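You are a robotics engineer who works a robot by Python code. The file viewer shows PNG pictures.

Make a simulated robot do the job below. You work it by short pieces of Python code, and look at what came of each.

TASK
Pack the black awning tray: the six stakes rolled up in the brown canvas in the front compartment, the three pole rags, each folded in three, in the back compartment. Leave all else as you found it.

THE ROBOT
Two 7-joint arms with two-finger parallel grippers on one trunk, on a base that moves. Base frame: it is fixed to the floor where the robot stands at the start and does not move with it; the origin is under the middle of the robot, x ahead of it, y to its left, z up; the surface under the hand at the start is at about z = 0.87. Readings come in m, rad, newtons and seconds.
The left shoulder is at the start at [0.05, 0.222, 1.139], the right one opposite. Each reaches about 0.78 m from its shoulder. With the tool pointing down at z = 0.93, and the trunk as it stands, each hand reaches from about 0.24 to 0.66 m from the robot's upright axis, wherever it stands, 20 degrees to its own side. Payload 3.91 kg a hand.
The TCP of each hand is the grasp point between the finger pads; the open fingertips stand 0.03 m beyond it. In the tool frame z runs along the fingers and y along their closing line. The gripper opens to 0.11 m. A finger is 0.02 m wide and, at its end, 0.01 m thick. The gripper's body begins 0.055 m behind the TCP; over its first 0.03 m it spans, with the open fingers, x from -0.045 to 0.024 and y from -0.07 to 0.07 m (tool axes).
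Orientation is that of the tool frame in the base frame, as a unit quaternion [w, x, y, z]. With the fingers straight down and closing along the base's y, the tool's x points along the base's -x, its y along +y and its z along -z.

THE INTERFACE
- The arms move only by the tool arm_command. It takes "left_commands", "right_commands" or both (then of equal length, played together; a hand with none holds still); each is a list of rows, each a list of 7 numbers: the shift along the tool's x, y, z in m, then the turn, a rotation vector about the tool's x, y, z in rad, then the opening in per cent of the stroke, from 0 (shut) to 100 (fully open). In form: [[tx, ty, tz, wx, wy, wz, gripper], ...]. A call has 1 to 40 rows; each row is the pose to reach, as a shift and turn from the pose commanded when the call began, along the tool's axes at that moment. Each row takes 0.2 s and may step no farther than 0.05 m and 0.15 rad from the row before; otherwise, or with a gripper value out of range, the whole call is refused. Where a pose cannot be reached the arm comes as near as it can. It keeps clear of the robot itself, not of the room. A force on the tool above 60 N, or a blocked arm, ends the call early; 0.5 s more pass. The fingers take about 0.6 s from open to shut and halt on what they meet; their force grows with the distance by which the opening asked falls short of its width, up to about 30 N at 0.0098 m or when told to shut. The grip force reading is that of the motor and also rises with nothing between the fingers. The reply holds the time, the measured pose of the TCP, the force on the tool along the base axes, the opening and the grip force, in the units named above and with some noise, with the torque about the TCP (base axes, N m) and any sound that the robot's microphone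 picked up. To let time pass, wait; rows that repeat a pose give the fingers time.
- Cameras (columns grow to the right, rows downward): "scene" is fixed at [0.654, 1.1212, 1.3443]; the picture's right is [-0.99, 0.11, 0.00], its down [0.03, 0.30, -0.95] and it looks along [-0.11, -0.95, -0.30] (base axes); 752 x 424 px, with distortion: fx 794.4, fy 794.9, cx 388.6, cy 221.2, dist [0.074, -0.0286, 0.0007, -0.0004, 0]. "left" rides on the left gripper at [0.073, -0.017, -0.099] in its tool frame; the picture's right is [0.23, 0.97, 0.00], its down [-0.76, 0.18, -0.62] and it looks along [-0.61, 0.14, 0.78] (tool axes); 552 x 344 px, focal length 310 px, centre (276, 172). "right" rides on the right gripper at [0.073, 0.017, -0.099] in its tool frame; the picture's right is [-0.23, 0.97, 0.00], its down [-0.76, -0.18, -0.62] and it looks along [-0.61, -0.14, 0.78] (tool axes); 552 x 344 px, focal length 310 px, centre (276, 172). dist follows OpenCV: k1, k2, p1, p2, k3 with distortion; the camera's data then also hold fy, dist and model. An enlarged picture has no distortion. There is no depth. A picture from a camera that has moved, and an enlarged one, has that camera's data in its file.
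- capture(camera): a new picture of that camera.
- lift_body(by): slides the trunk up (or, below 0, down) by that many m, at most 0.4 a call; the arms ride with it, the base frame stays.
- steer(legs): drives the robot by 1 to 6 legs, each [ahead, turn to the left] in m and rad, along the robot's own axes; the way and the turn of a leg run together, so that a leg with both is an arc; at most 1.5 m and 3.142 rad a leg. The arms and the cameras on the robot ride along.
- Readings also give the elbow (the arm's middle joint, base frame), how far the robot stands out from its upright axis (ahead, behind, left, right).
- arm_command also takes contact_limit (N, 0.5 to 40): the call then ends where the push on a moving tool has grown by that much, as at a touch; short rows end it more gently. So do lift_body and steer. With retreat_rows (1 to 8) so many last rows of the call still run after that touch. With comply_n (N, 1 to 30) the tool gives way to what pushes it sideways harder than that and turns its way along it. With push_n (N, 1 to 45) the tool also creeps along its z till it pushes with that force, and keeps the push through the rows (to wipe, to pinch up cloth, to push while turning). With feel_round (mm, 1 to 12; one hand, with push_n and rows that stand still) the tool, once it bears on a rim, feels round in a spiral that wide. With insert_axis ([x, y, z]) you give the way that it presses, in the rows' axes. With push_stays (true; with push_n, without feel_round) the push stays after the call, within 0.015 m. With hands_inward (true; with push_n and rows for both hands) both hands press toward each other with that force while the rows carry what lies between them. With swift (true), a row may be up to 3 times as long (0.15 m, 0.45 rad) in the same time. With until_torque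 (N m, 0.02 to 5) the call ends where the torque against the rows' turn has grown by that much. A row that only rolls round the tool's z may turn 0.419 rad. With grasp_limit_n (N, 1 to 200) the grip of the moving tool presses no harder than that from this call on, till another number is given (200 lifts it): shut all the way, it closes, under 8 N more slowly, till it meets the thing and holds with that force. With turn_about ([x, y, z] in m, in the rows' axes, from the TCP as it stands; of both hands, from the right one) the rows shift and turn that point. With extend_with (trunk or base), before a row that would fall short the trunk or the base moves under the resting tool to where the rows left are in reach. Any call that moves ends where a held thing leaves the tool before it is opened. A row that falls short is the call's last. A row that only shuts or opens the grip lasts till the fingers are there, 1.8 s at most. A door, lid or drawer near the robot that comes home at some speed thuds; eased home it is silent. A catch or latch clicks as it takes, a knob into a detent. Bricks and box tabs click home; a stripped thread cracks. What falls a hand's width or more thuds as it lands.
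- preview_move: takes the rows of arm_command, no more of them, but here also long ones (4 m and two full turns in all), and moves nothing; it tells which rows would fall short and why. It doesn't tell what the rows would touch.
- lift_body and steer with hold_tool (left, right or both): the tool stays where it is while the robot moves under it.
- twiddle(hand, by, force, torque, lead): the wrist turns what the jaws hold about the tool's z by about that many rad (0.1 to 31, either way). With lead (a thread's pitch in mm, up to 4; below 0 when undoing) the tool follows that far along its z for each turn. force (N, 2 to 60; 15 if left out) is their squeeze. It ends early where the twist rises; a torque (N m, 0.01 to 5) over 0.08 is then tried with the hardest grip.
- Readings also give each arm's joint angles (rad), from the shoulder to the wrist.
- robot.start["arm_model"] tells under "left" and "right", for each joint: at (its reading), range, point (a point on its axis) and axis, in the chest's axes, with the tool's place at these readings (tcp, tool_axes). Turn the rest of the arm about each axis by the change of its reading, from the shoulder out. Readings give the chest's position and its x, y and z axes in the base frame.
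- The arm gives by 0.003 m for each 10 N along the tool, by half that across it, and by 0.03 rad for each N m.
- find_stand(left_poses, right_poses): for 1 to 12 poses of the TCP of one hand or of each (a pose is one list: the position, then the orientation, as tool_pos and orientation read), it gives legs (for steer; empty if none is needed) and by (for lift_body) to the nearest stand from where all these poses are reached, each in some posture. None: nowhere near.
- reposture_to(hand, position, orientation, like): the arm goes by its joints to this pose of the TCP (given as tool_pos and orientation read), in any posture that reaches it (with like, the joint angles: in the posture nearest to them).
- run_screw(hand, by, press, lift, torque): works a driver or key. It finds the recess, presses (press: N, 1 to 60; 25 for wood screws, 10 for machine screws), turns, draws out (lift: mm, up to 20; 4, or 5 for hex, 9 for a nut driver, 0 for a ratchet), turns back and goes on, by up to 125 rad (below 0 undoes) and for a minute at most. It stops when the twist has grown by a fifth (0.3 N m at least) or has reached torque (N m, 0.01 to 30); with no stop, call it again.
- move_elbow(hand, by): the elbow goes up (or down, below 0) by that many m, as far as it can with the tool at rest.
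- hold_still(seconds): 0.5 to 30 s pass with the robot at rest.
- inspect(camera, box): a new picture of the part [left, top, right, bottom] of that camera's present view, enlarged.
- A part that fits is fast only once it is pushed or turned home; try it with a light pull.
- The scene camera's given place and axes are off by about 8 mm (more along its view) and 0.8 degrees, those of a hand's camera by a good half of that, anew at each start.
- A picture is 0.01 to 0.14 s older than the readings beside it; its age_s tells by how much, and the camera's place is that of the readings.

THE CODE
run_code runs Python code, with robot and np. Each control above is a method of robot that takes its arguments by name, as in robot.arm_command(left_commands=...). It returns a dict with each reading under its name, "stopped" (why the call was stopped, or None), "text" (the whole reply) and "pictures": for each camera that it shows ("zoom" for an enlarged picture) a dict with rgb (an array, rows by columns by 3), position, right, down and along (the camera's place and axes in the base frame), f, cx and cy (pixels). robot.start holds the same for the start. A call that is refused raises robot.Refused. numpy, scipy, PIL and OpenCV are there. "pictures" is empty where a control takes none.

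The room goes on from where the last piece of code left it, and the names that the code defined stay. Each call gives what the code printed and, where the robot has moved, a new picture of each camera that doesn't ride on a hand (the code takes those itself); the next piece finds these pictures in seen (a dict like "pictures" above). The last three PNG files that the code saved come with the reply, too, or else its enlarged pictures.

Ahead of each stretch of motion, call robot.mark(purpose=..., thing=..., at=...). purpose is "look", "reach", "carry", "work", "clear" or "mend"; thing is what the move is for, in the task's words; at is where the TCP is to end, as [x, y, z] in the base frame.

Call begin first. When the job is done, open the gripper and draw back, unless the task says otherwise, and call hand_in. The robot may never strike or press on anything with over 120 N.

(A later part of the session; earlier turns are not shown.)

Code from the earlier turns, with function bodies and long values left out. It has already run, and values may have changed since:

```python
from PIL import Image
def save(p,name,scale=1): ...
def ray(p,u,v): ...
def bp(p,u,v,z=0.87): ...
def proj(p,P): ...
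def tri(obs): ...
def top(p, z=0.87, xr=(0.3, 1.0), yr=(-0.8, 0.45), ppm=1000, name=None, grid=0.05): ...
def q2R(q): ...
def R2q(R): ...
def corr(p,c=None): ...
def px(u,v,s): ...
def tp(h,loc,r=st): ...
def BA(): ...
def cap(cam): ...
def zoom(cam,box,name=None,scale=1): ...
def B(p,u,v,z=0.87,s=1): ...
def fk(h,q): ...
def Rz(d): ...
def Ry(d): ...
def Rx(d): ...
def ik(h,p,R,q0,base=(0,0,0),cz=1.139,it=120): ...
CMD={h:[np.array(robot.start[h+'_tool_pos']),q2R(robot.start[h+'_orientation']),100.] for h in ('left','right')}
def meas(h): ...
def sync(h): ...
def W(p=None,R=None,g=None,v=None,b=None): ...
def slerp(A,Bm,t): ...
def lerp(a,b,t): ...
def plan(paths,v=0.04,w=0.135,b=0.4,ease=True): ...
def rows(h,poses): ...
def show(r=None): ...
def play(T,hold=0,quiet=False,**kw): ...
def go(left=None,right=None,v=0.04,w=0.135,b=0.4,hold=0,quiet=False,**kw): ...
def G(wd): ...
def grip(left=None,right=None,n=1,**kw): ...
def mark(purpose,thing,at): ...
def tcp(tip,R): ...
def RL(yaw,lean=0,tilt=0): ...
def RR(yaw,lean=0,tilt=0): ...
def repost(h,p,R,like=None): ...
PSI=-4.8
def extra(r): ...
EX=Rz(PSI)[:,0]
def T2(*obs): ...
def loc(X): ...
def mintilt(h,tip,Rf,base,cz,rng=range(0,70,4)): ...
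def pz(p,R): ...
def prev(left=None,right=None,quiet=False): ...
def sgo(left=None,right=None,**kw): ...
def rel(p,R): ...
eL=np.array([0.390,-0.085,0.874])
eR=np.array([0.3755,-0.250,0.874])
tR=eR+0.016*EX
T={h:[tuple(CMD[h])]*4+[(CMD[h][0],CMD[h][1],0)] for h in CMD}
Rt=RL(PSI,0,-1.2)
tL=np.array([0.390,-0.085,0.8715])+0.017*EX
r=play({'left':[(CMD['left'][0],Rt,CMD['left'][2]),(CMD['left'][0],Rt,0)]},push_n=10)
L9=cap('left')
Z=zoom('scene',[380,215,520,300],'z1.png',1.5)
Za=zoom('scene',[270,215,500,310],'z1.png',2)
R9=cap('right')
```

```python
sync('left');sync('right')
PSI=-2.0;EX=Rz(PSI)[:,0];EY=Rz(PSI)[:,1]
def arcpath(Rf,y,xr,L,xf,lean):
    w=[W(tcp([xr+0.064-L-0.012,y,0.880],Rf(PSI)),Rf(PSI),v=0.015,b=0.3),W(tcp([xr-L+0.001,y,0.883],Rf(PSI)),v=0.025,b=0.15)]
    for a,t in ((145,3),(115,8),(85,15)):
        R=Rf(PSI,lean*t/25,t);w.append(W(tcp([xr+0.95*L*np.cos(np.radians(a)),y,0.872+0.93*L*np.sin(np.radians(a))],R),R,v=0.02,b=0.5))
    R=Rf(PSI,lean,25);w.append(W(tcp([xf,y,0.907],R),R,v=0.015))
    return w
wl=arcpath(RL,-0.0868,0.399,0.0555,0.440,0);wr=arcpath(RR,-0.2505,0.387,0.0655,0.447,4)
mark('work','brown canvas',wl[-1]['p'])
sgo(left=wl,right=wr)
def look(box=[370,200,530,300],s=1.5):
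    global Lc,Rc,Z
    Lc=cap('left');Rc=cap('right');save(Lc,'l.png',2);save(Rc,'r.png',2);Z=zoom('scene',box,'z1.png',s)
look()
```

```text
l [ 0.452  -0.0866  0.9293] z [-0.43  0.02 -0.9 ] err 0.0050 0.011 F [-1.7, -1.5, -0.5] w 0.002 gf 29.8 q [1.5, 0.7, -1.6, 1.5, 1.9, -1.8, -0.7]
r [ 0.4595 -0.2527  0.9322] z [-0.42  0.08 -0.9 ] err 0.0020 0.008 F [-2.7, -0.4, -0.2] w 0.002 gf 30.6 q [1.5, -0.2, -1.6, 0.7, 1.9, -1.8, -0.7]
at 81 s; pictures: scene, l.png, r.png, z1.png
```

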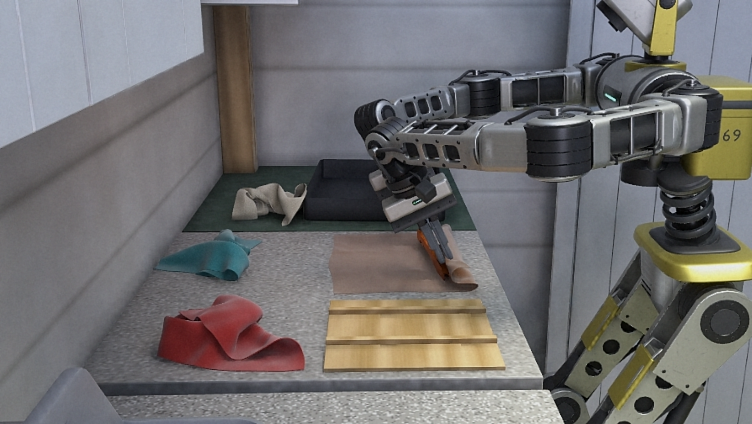

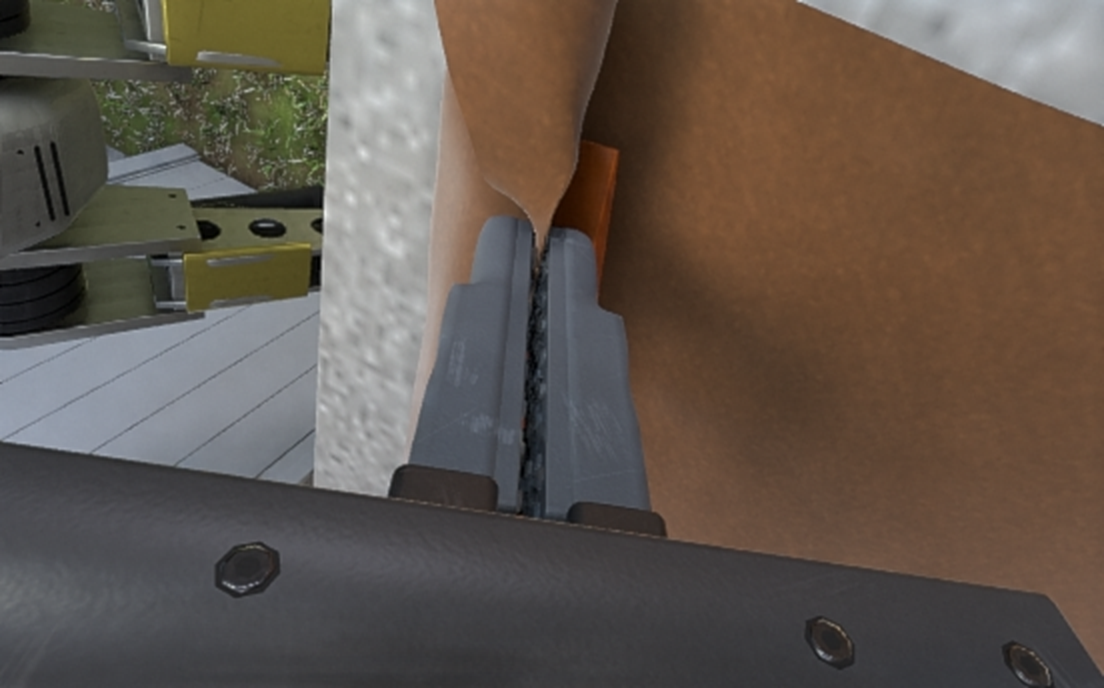

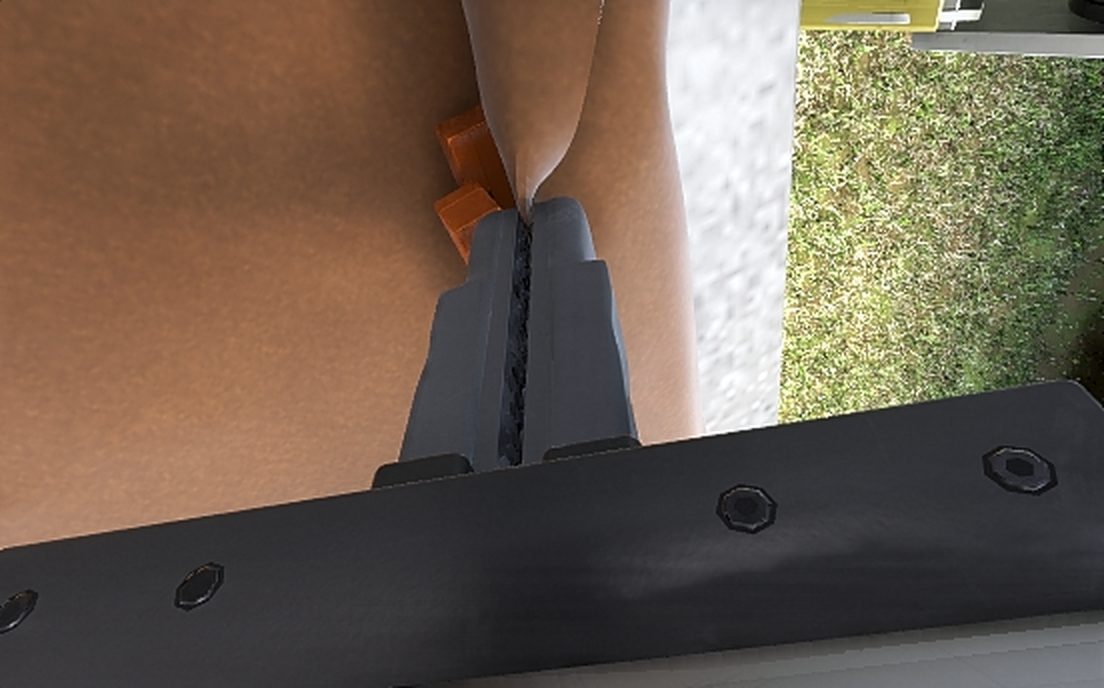

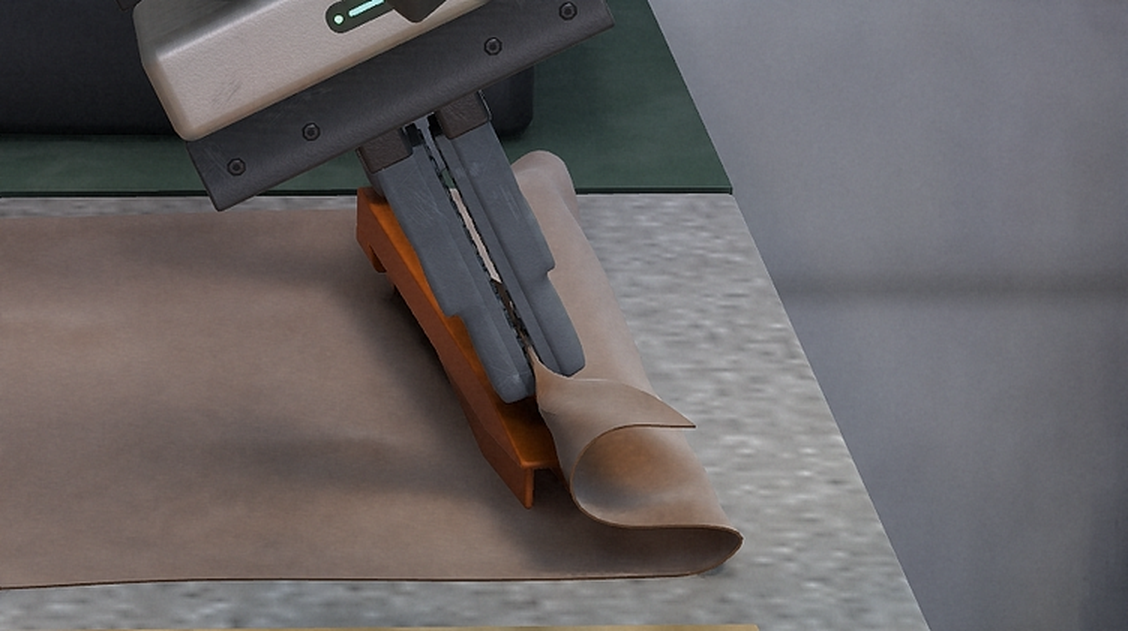

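```python
sync('left');sync('right')
CMD['left'][1]=RL(PSI,0,25);CMD['right'][1]=RR(PSI,4,25)
Rl=RL(PSI,0,28);Rr=RR(PSI,10,22)
wl=[W(tcp([0.458,-0.0875,0.905],Rl),Rl,v=0.01),W(tcp([0.468,-0.0878,0.897],Rl),v=0.01)]
wr=[W(tcp([0.467,-0.2515,0.906],Rr),Rr,v=0.01),W(tcp([0.479,-0.252,0.897],Rr),v=0.01)]
mark('work','brown canvas',wl[-1]['p'])
sgo(left=wl,right=wr)
look()
```

```text
l [ 0.482  -0.0885  0.923 ] z [-0.47  0.02 -0.88] err 0.0005 0.008 F [-2.0, -0.6, 1.5] w 0.002 gf 30.1 q [1.5, 0.6, -1.6, 1.2, 1.9, -1.8, -0.9]
r [ 0.4898 -0.2577  0.9243] z [-0.37  0.18 -0.91] err 0.0002 0.008 F [-3.5, 1.0, 0.5] w 0.002 gf 29.9 q [1.5, -0.2, -1.5, 0.6, 1.8, -1.7, -0.8]
at 83 s; pictures: scene, l.png, r.png, z1.png
```

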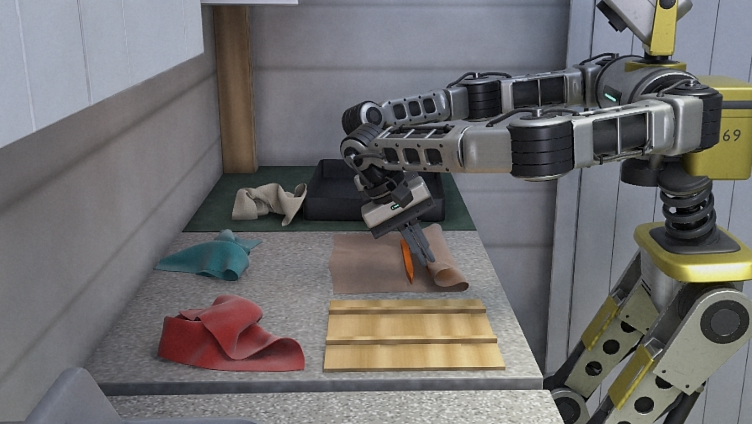

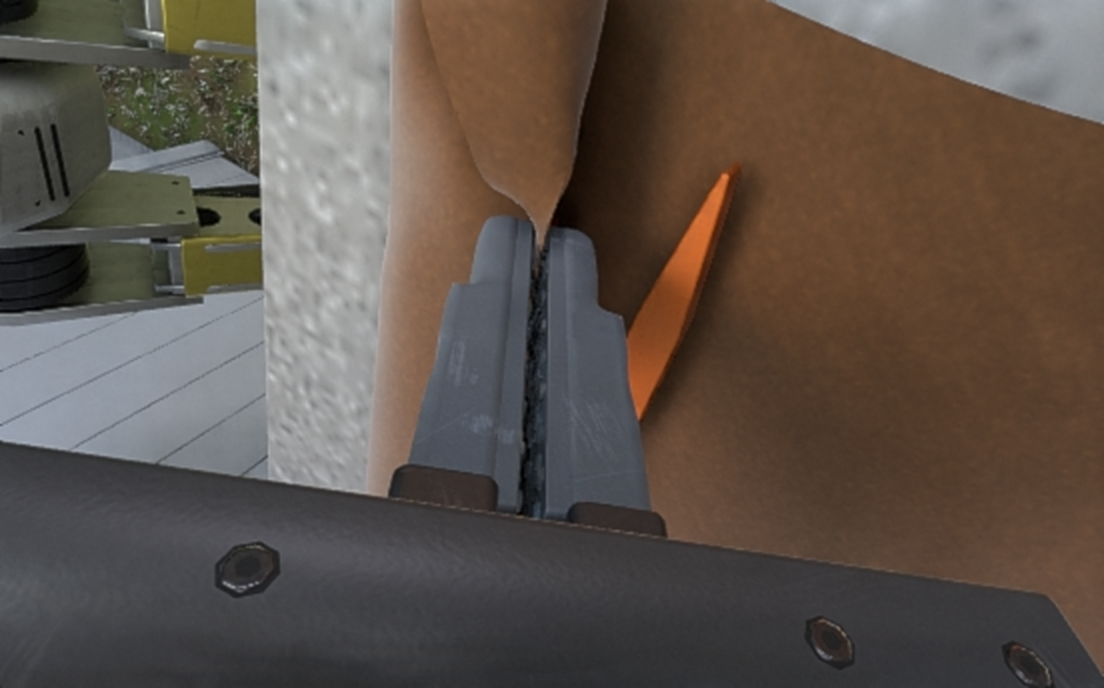

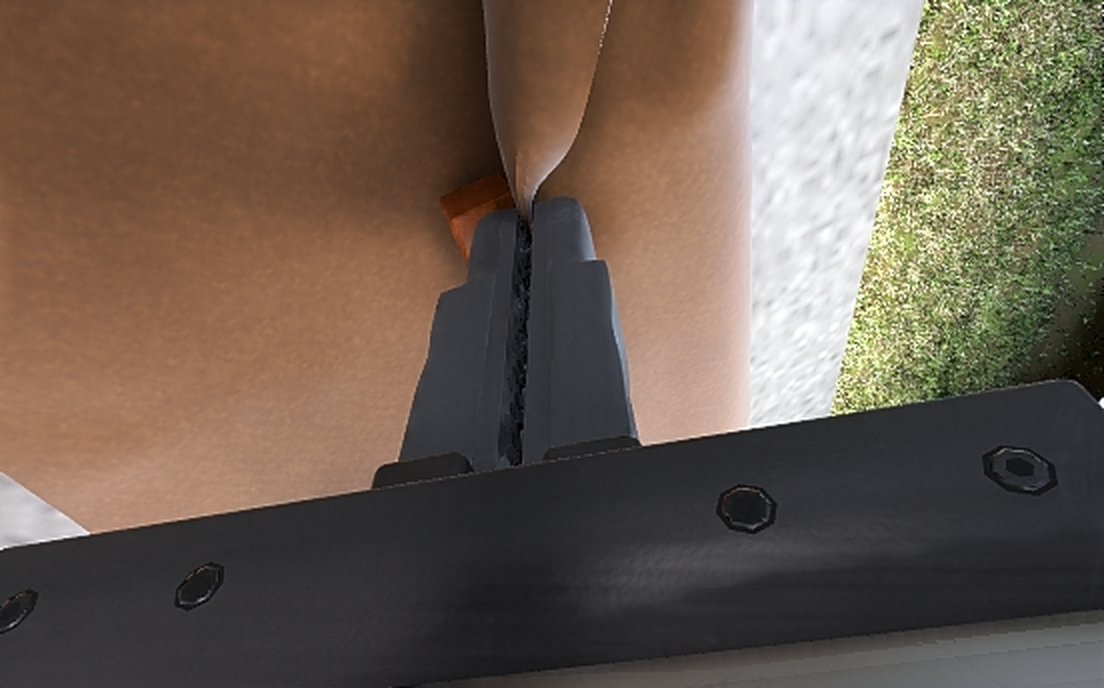

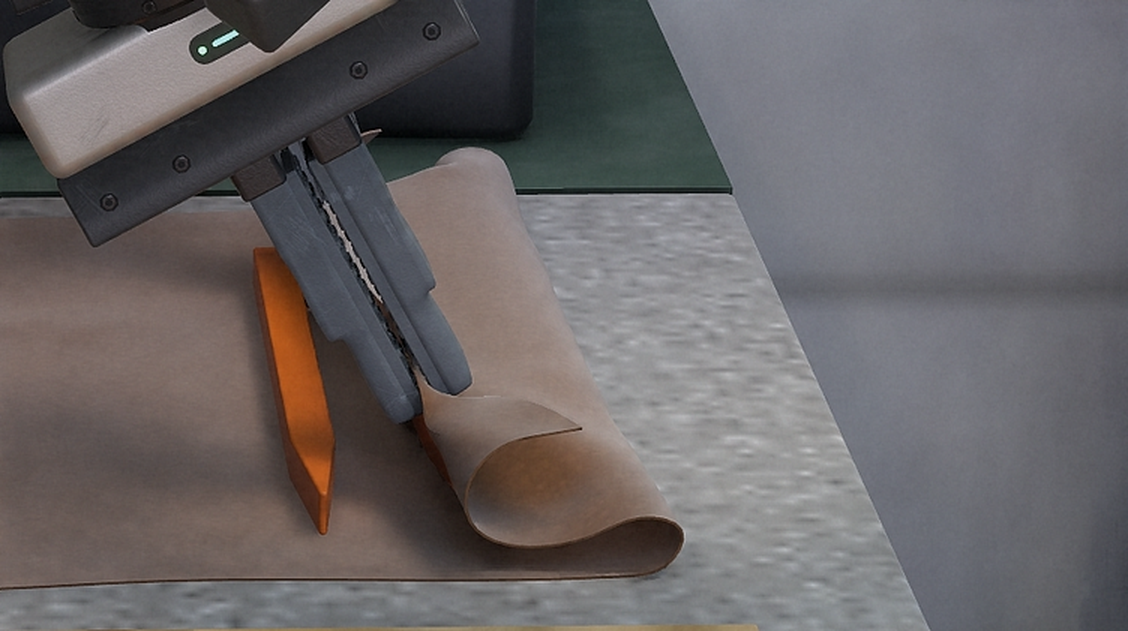

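```python
print('s6 tip',B(Z,323,533,0.872,1.5),B(Z,323,490,0.883,1.5),T2((Z,323,490,1.5),(Lc,735,167,2)),'head',B(Z,254,249,0.883,1.5),B(Rc,441,198,0.883,2),B(Rc,452,218,0.883,2))
print('fold L',[B(Lc,*uv,0.885,2) for uv in ((392,20),(385,250),(368,470))],'R',[B(Rc,*uv,0.885,2) for uv in ((752,20),(750,250),(750,420))])
zoom('scene',[400,240,480,300],'z1.png',1.5)
zoom('left',[230,50,380,200],'l.png',2)
zoom('right',[180,50,330,170],'r.png',2)
```

```text
s6 tip [ 0.4991 -0.0548  0.872 ] [ 0.499  -0.0564  0.883 ] (array([ 0.4985, -0.0575,  0.8826]), array([0.0004, 0.0004])) head [ 0.4949 -0.2477  0.883 ] [ 0.4939 -0.265   0.883 ] [ 0.4936 -0.2591  0.883 ]
fold L [array([ 0.4144, -0.0526,  0.885 ]), array([ 0.4157, -0.1118,  0.885 ]), array([ 0.4131, -0.2074,  0.885 ])] R [array([ 0.4131, -0.2721,  0.885 ]), array([ 0.4148, -0.2028,  0.885 ]), array([ 0.4164, -0.1071,  0.885 ])]
at 83 s; pictures: z1.png, l.png, r.png
```

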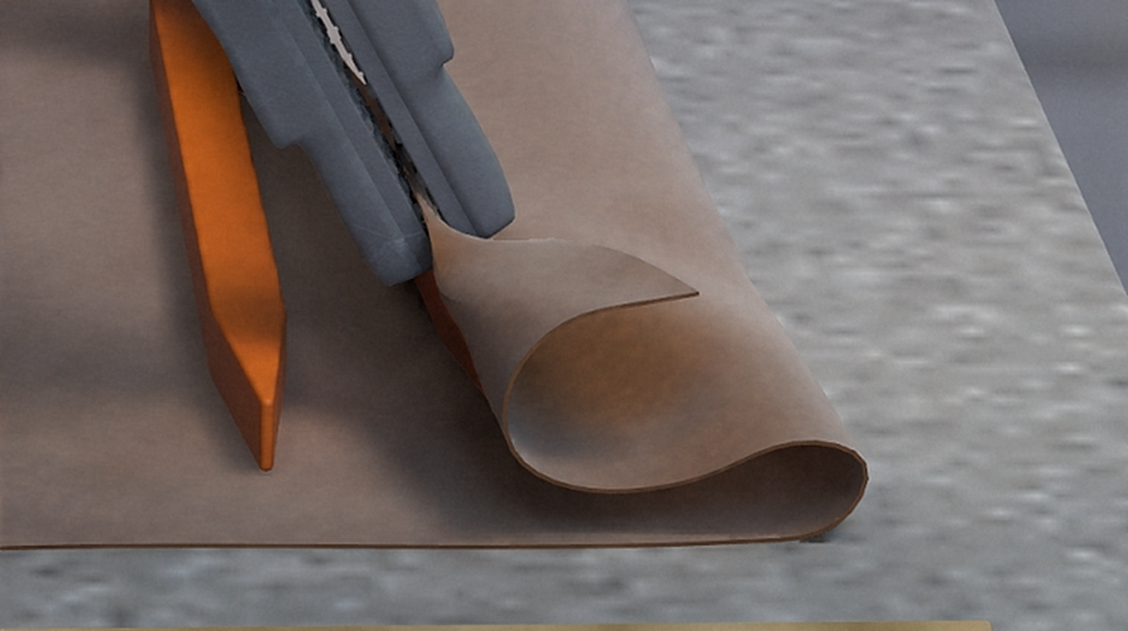

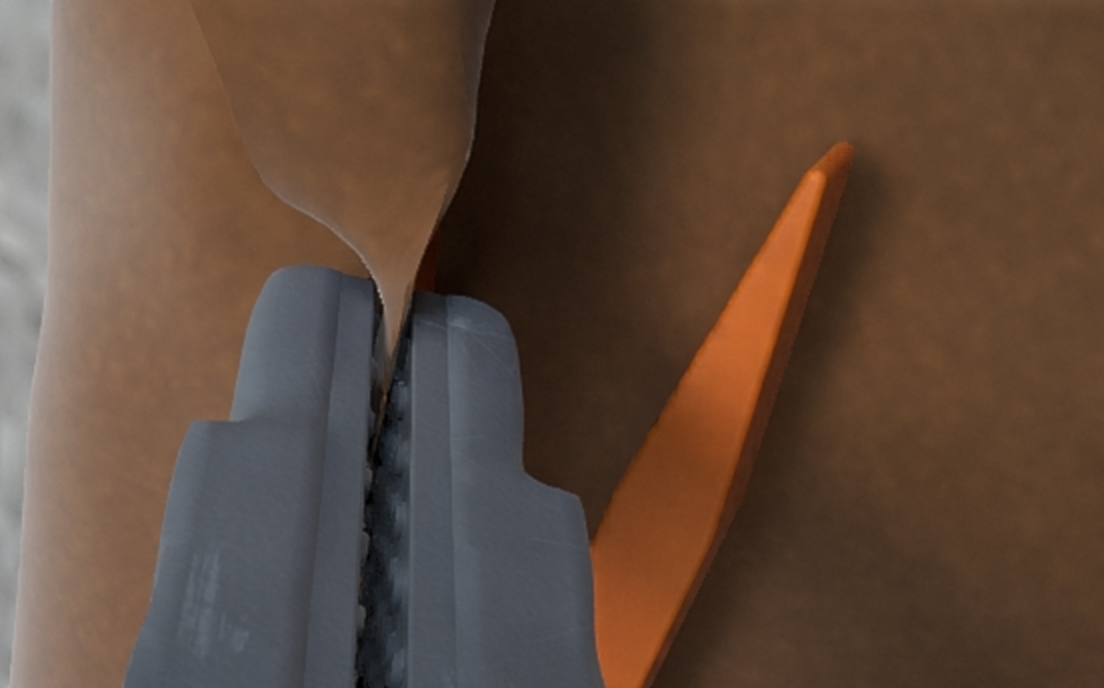

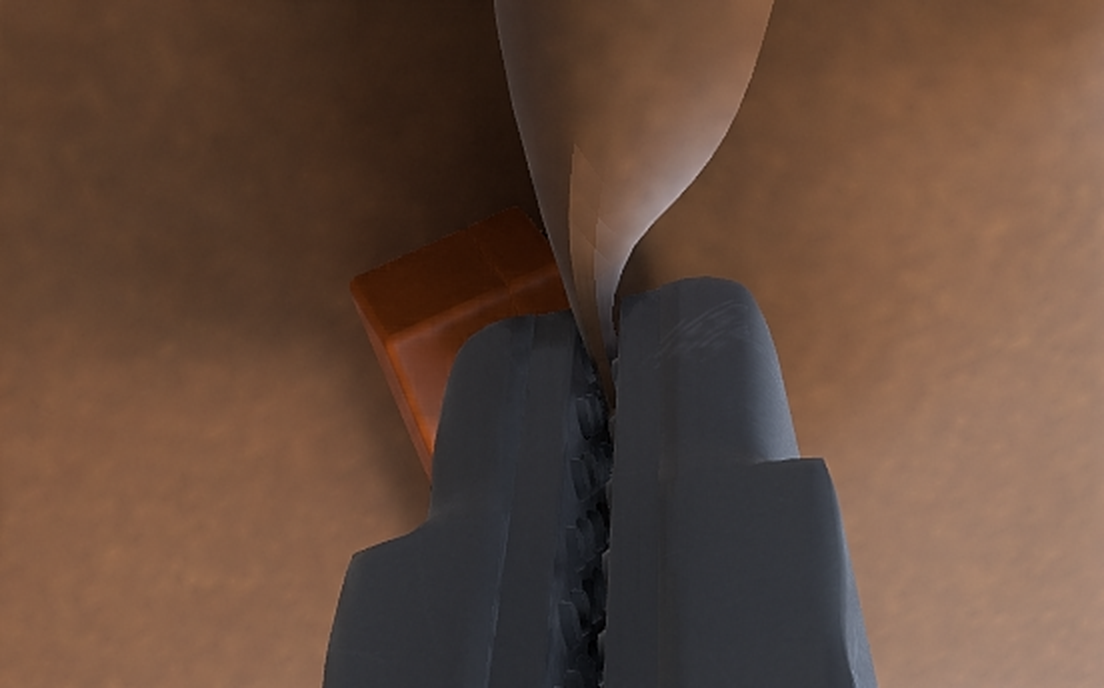

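```python
Rr=RR(PSI,10,15)
wl=[W(tcp([0.494,-0.0885,0.896],Rl),Rl,v=0.008)]
wr=[W(tcp([0.497,-0.2525,0.896],Rr),Rr,v=0.008)]
mark('work','brown canvas',wl[-1]['p'])
sgo(left=wl,right=wr)
look()
```

```text
l [ 0.5079 -0.0897  0.9219] z [-0.47  0.02 -0.88] err 0.0009 0.008 F [-3.2, -0.5, 0.8] w 0.002 gf 30.1 q [1.5, 0.5, -1.6, 1.1, 1.9, -1.9, -0.9]
r [ 0.5049 -0.2586  0.9245] z [-0.25  0.18 -0.95] err 0.0008 0.004 F [-2.5, -0.9, -0.2] w 0.002 gf 29.8 q [1.5, -0.1, -1.5, 0.7, 1.8, -1.6, -0.8]
at 85 s; pictures: scene, l.png, r.png, z1.png
```

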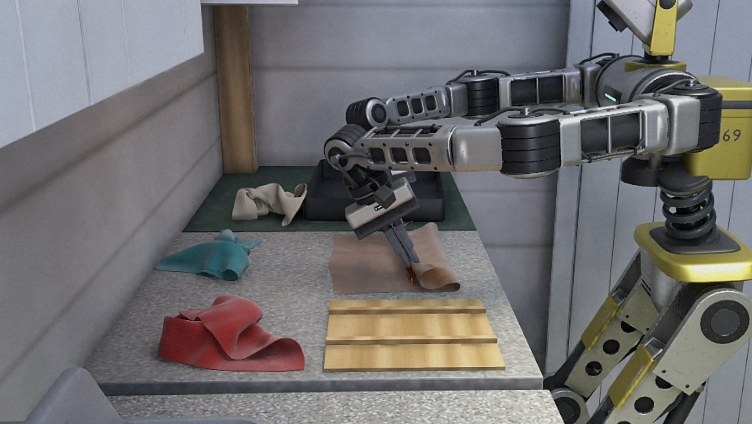

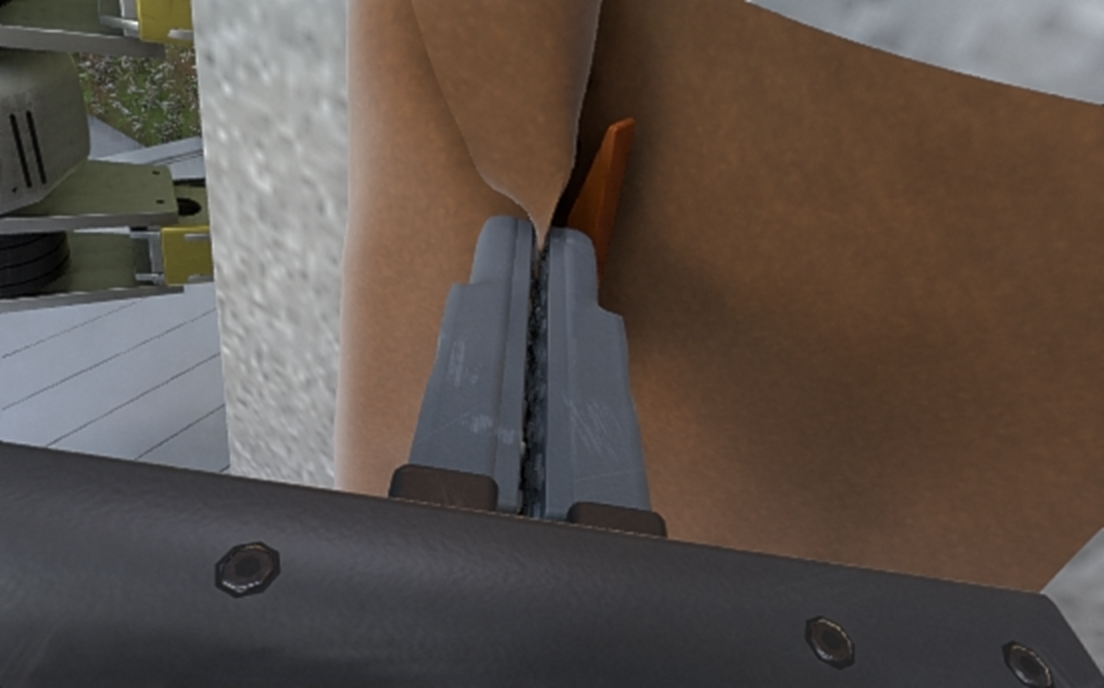

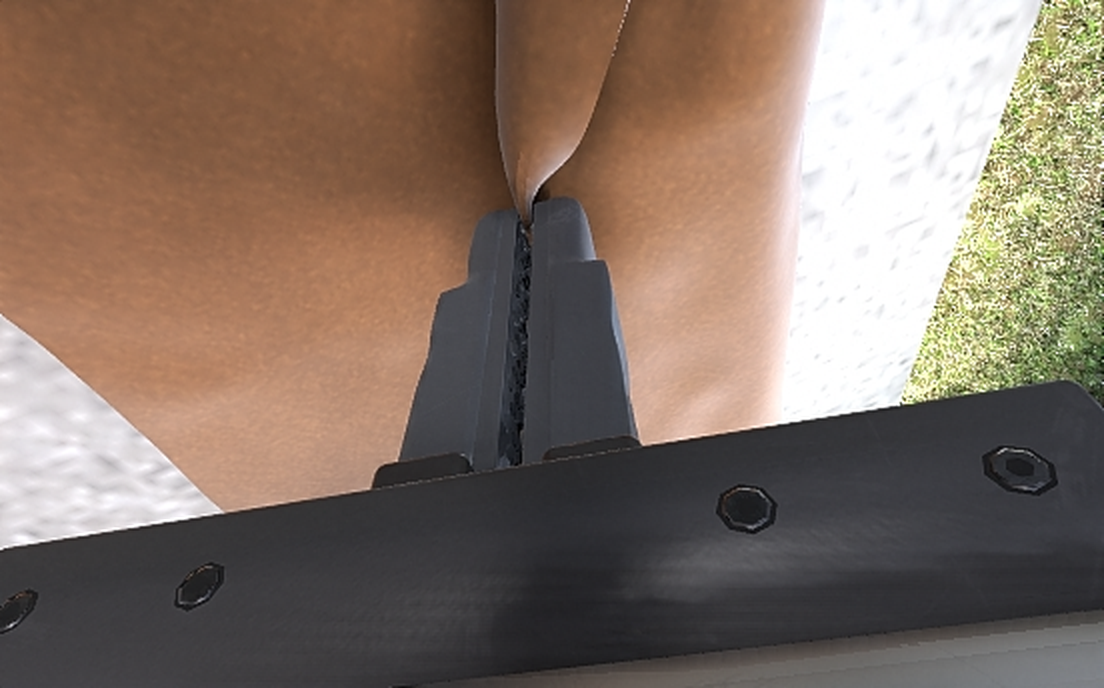

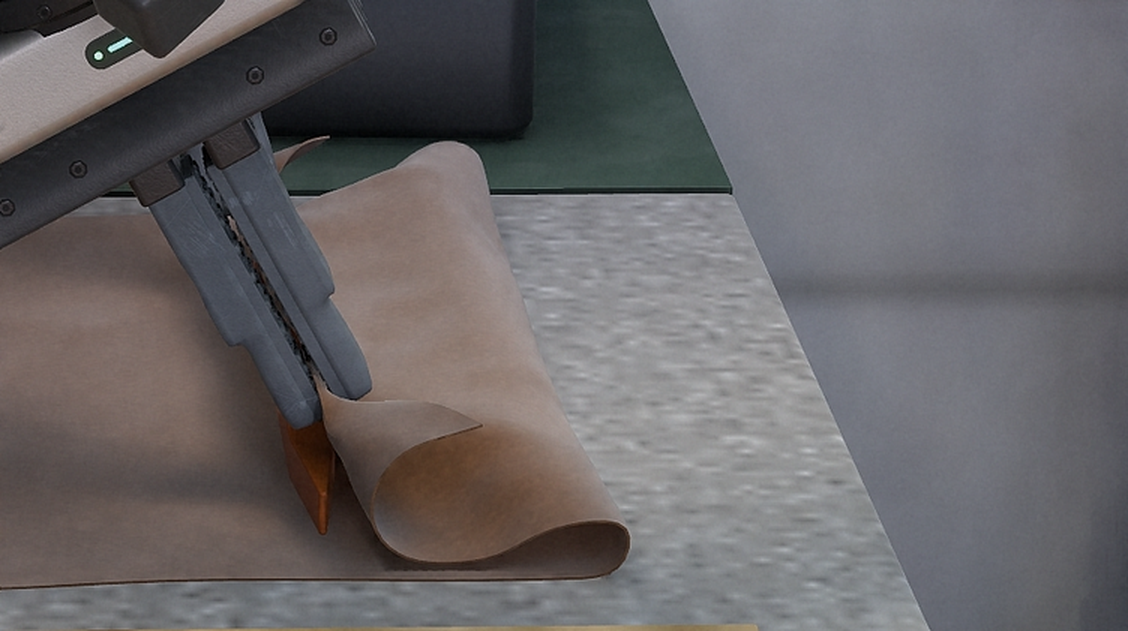

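```python
mark('clear','brown canvas',tcp([0.53,-0.089,0.905],Rl))
grip(left=G(0.016),right=G(0.016),quiet=True)
zoom('scene',[370,200,530,300],'z0.png',1.5)
Rl2=RL(PSI,0,15);Rr2=RR(PSI,12,4)
sgo(left=[W(tcp([0.515,-0.089,0.895],Rl),Rl,v=0.012),W(tcp([0.54,-0.09,0.897],Rl2),Rl2,v=0.015)],right=[W(tcp([0.517,-0.253,0.895],RR(PSI,12,10)),RR(PSI,12,10),v=0.012),W(tcp([0.54,-0.254,0.897],Rr2),Rr2,v=0.015)])
Lc=cap('left');Rc=cap('right');Image.fromarray(np.hstack([Lc['rgb'],Rc['rgb']])).resize((1656,516),Image.LANCZOS).save('lr.png');Z=zoom('scene',[350,200,510,300],'z1.png',1.5)
```

```text
l [ 0.5479 -0.0909  0.925 ] z [-0.27  0.01 -0.96] err 0.0012 0.011 F [-1.6, 1.4, -0.6] w 0.016 gf 0.0 q [1.6, 0.5, -1.7, 1.1, 1.8, -1.7, -1.0]
r [ 0.5421 -0.2607  0.9264] z [-0.06  0.21 -0.98] err 0.0005 0.005 F [-1.8, -0.2, 1.2] w 0.016 gf 0.1 q [1.5, -0.1, -1.5, 0.7, 1.7, -1.5, -0.8]
at 87 s; pictures: scene, z0.png, lr.png, z1.png
```

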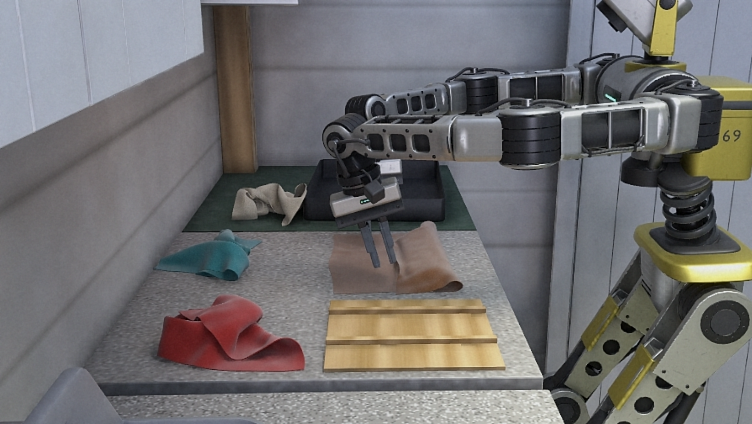

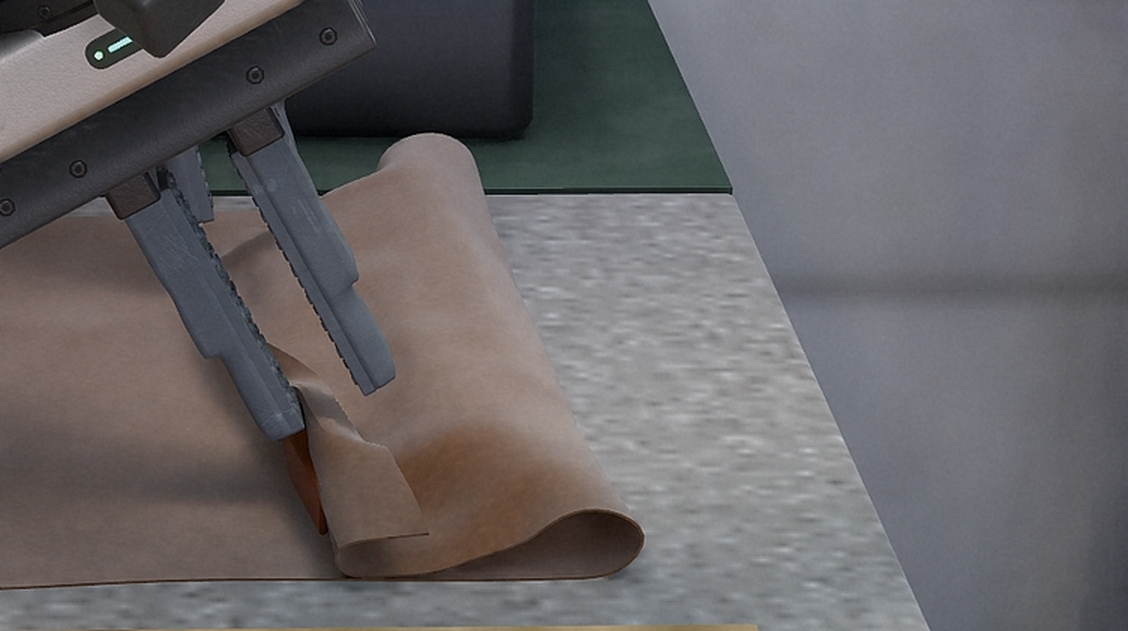

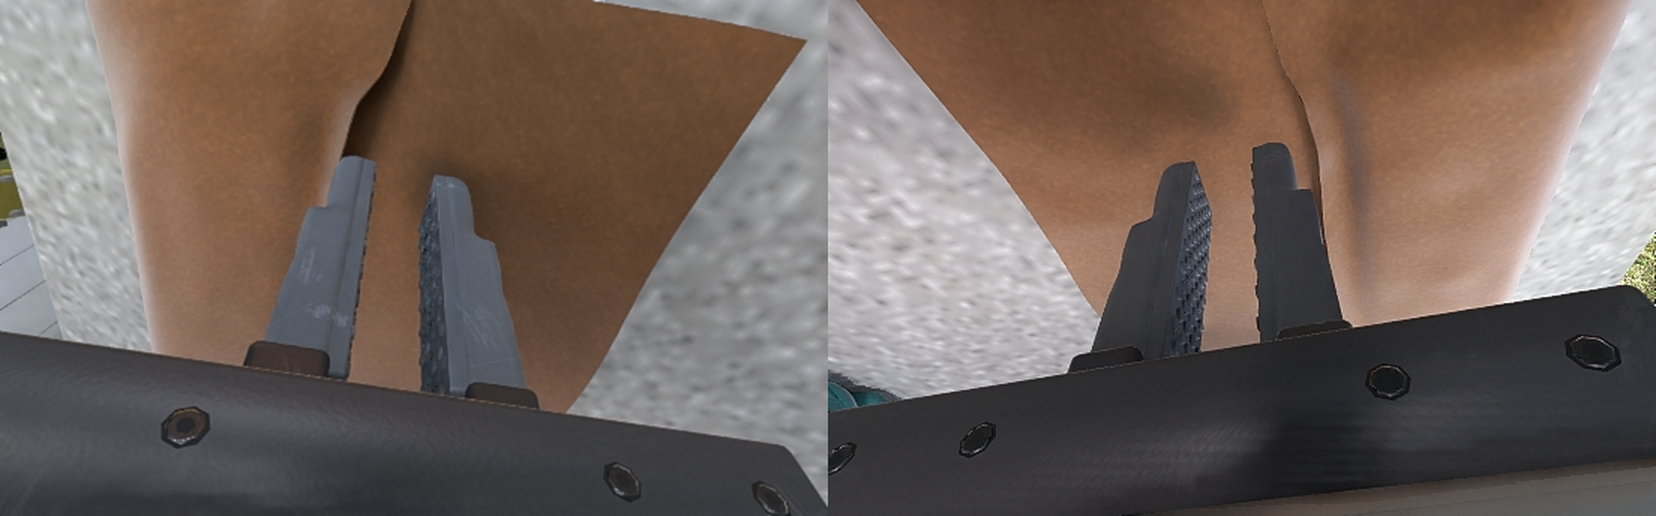

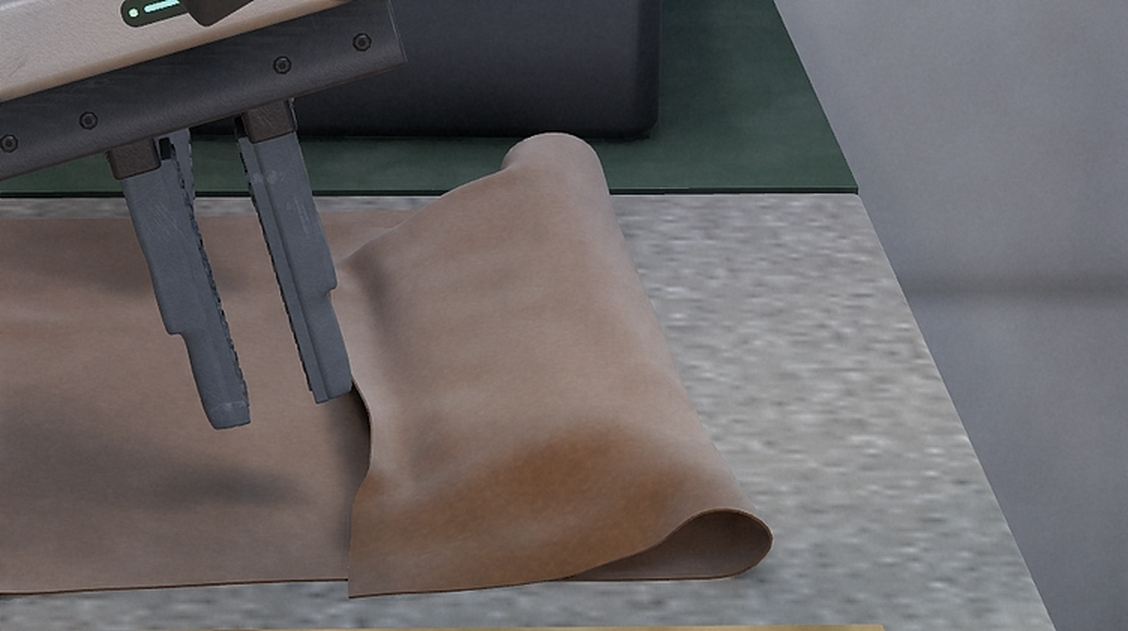

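```python
a=top(corr(Lc),z=0.881,xr=(0.39,0.63),yr=(-0.34,0.0),ppm=2500,grid=0.02)
b=top(corr(Rc),z=0.881,xr=(0.39,0.63),yr=(-0.34,0.0),ppm=2500,grid=0.02)
Image.fromarray(np.vstack([a,b])).save('t1.png')
print(B(Z,350,596,0.872,1.5),[B(Z,*uv,0.881,1.5) for uv in ((357,497),(370,450),(368,410),(340,265))])
zoom('scene',[370,215,475,300],'z1.png',1.5)
```

```text
[ 0.5284 -0.0159  0.872 ] [array([ 0.522 , -0.0588,  0.881 ]), array([ 0.5151, -0.0915,  0.881 ]), array([ 0.5123, -0.121 ,  0.881 ]), array([ 0.5072, -0.2403,  0.881 ])]
at 87 s; pictures: t1.png, z1.png
```

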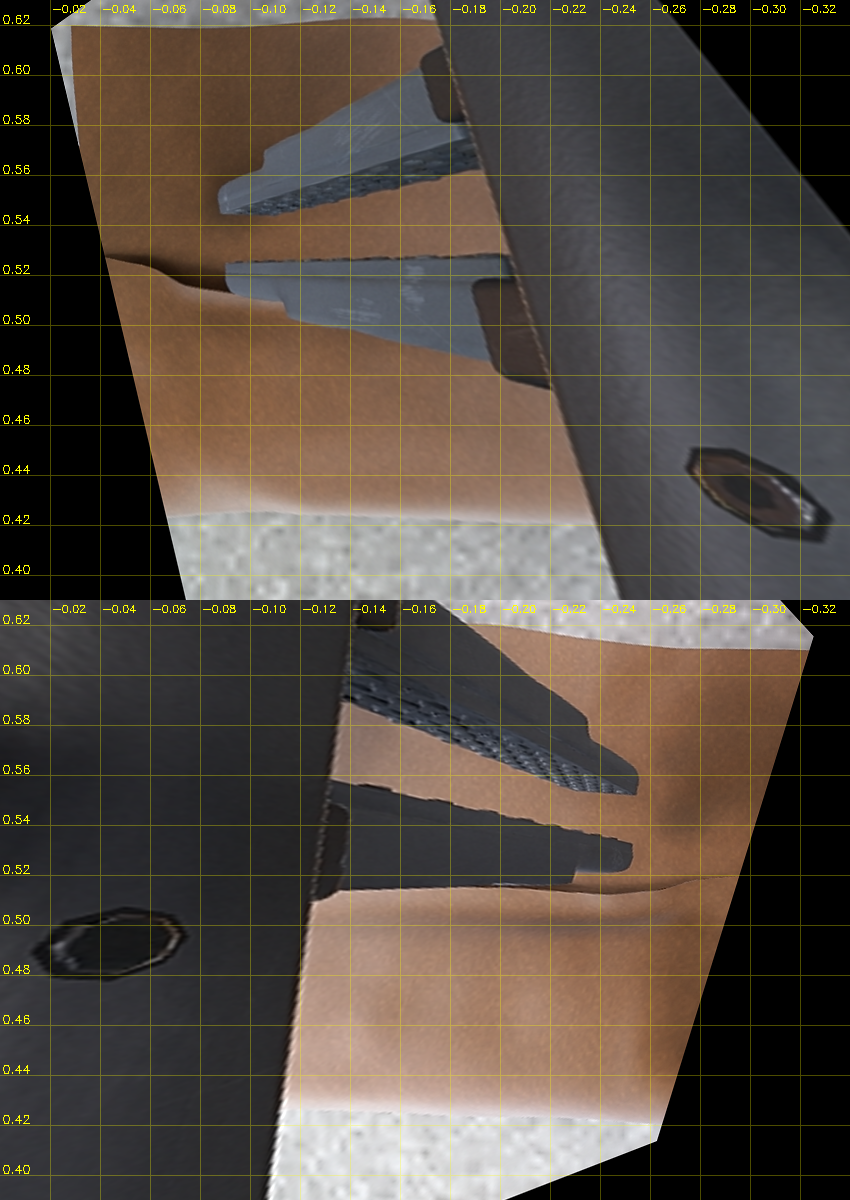

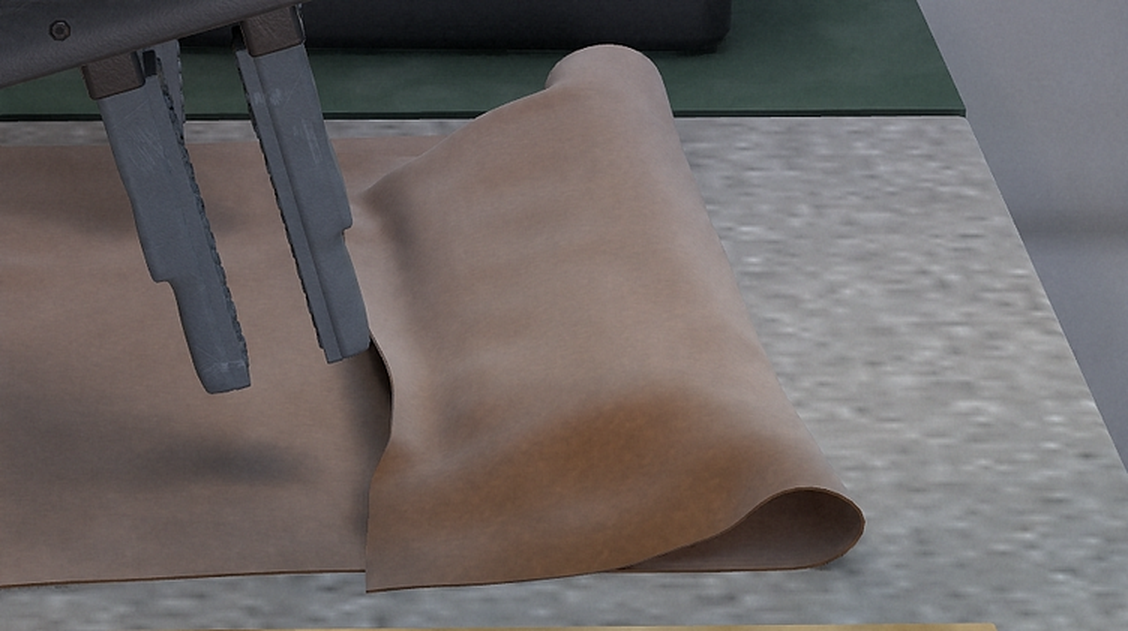

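```python
def look2(box=[370,205,510,300],s=1.5):
    global Lc,Rc,Z
    Lc=cap('left');Rc=cap('right');Image.fromarray(np.hstack([Lc['rgb'],Rc['rgb']])).resize((1656,516),Image.LANCZOS).save('lr.png');Z=zoom('scene',box,'z1.png',s)
Rl=RL(PSI,2);Rr=RR(PSI,2)
cl=np.array([0.5065-0.055,-0.110,0.874]);cr=np.array([0.5025-0.055,-0.238,0.874])
mark('work','brown canvas',tcp(cl-0.034*EX,Rl))
sgo(left=[W(tcp([0.52,-0.095,0.92],Rl),Rl,G(0.04),v=0.025),W(tcp(cl+[0,0,0.045],Rl),None,100,b=0.25),W(tcp(cl,Rl),v=0.012)],
    right=[W(tcp([0.52,-0.25,0.92],Rr),Rr,G(0.04),v=0.025),W(tcp(cr+[0,0,0.045],Rr),None,100,b=0.25),W(tcp(cr,Rr),v=0.012)])
look2()
```

```text
l [ 0.4515 -0.1092  0.904 ] z [-0.01 -0.03 -1.  ] err 0.0002 0.011 F [-1.5, 1.7, 0.8] w 0.1092 gf 0.0 q [1.5, 0.9, -1.7, 1.8, 1.5, -1.4, -0.5]
r [ 0.4476 -0.2397  0.9038] z [-0.    0.03 -1.  ] err 0.0007 0.007 F [0.4, -0.8, 0.0] w 0.109 gf 0.0 q [1.5, 0.0, -1.7, 1.3, 1.6, -1.4, -0.4]
at 90 s; pictures: scene, lr.png, z1.png
```

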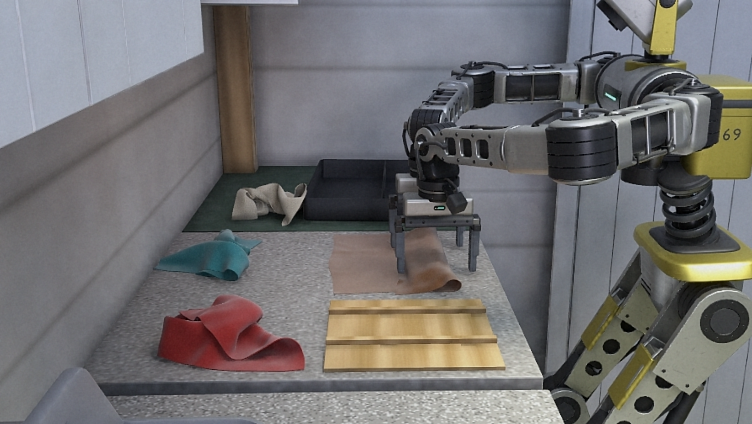

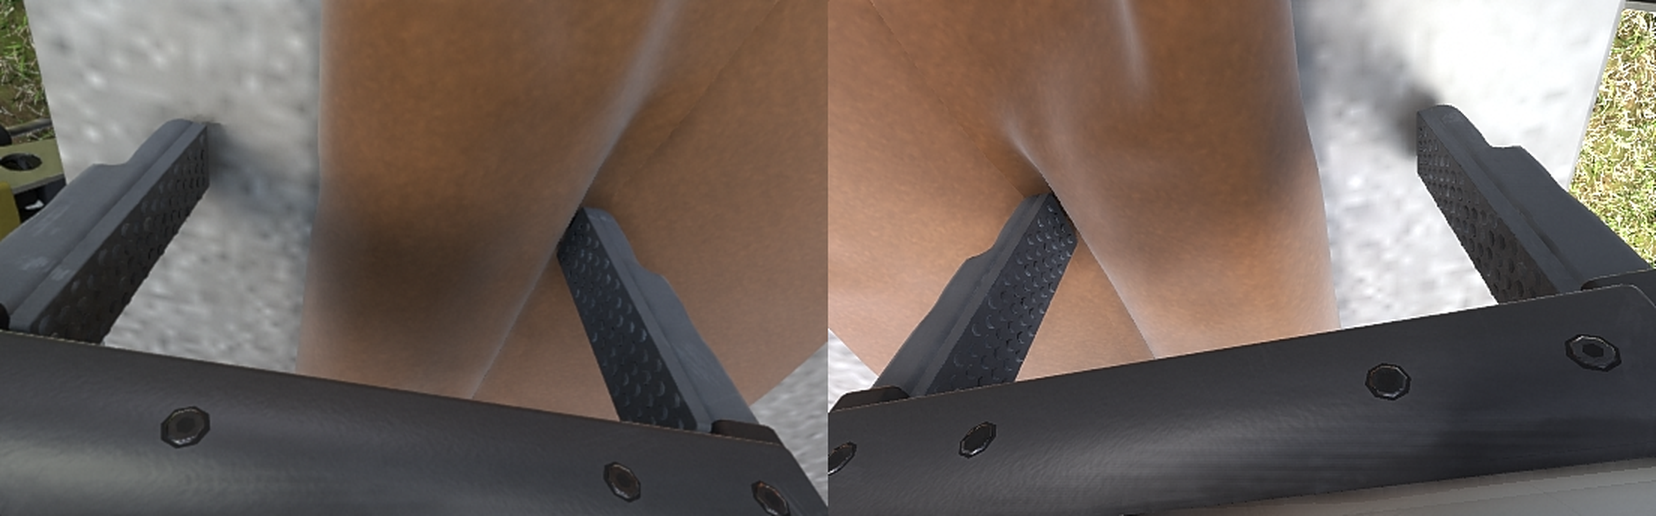

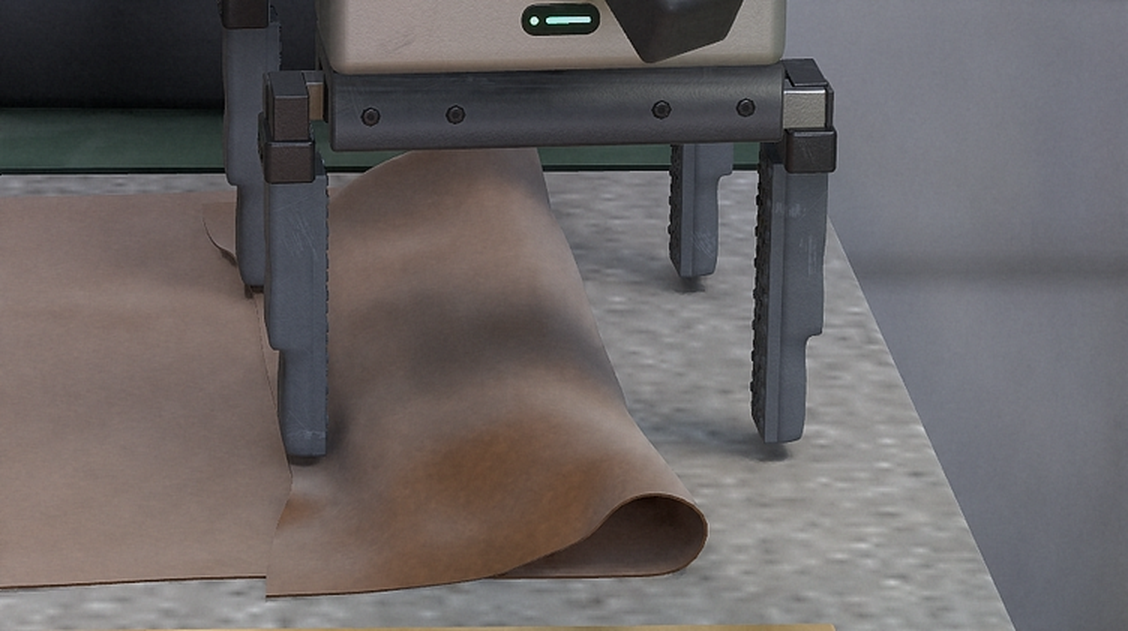

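```python
sgo(left=[W(tcp(cl-0.037*EX,Rl),v=0.007)],right=[W(tcp(cr-0.033*EX,Rr),v=0.007)])
look2()
```

```text
l [ 0.4143 -0.1079  0.9041] z [-0.01 -0.03 -1.  ] err 0.0004 0.012 F [1.5, 0.4, -1.2] w 0.1095 gf 0.3 q [1.5, 0.9, -1.7, 2.0, 1.5, -1.4, -0.4]
r [ 0.4147 -0.2378  0.9043] z [-0.    0.03 -1.  ] err 0.0004 0.008 F [1.4, -0.6, 1.3] w 0.1092 gf 0.4 q [1.6, 0.0, -1.7, 1.5, 1.6, -1.4, -0.2]
at 91 s; pictures: scene, lr.png, z1.png
```

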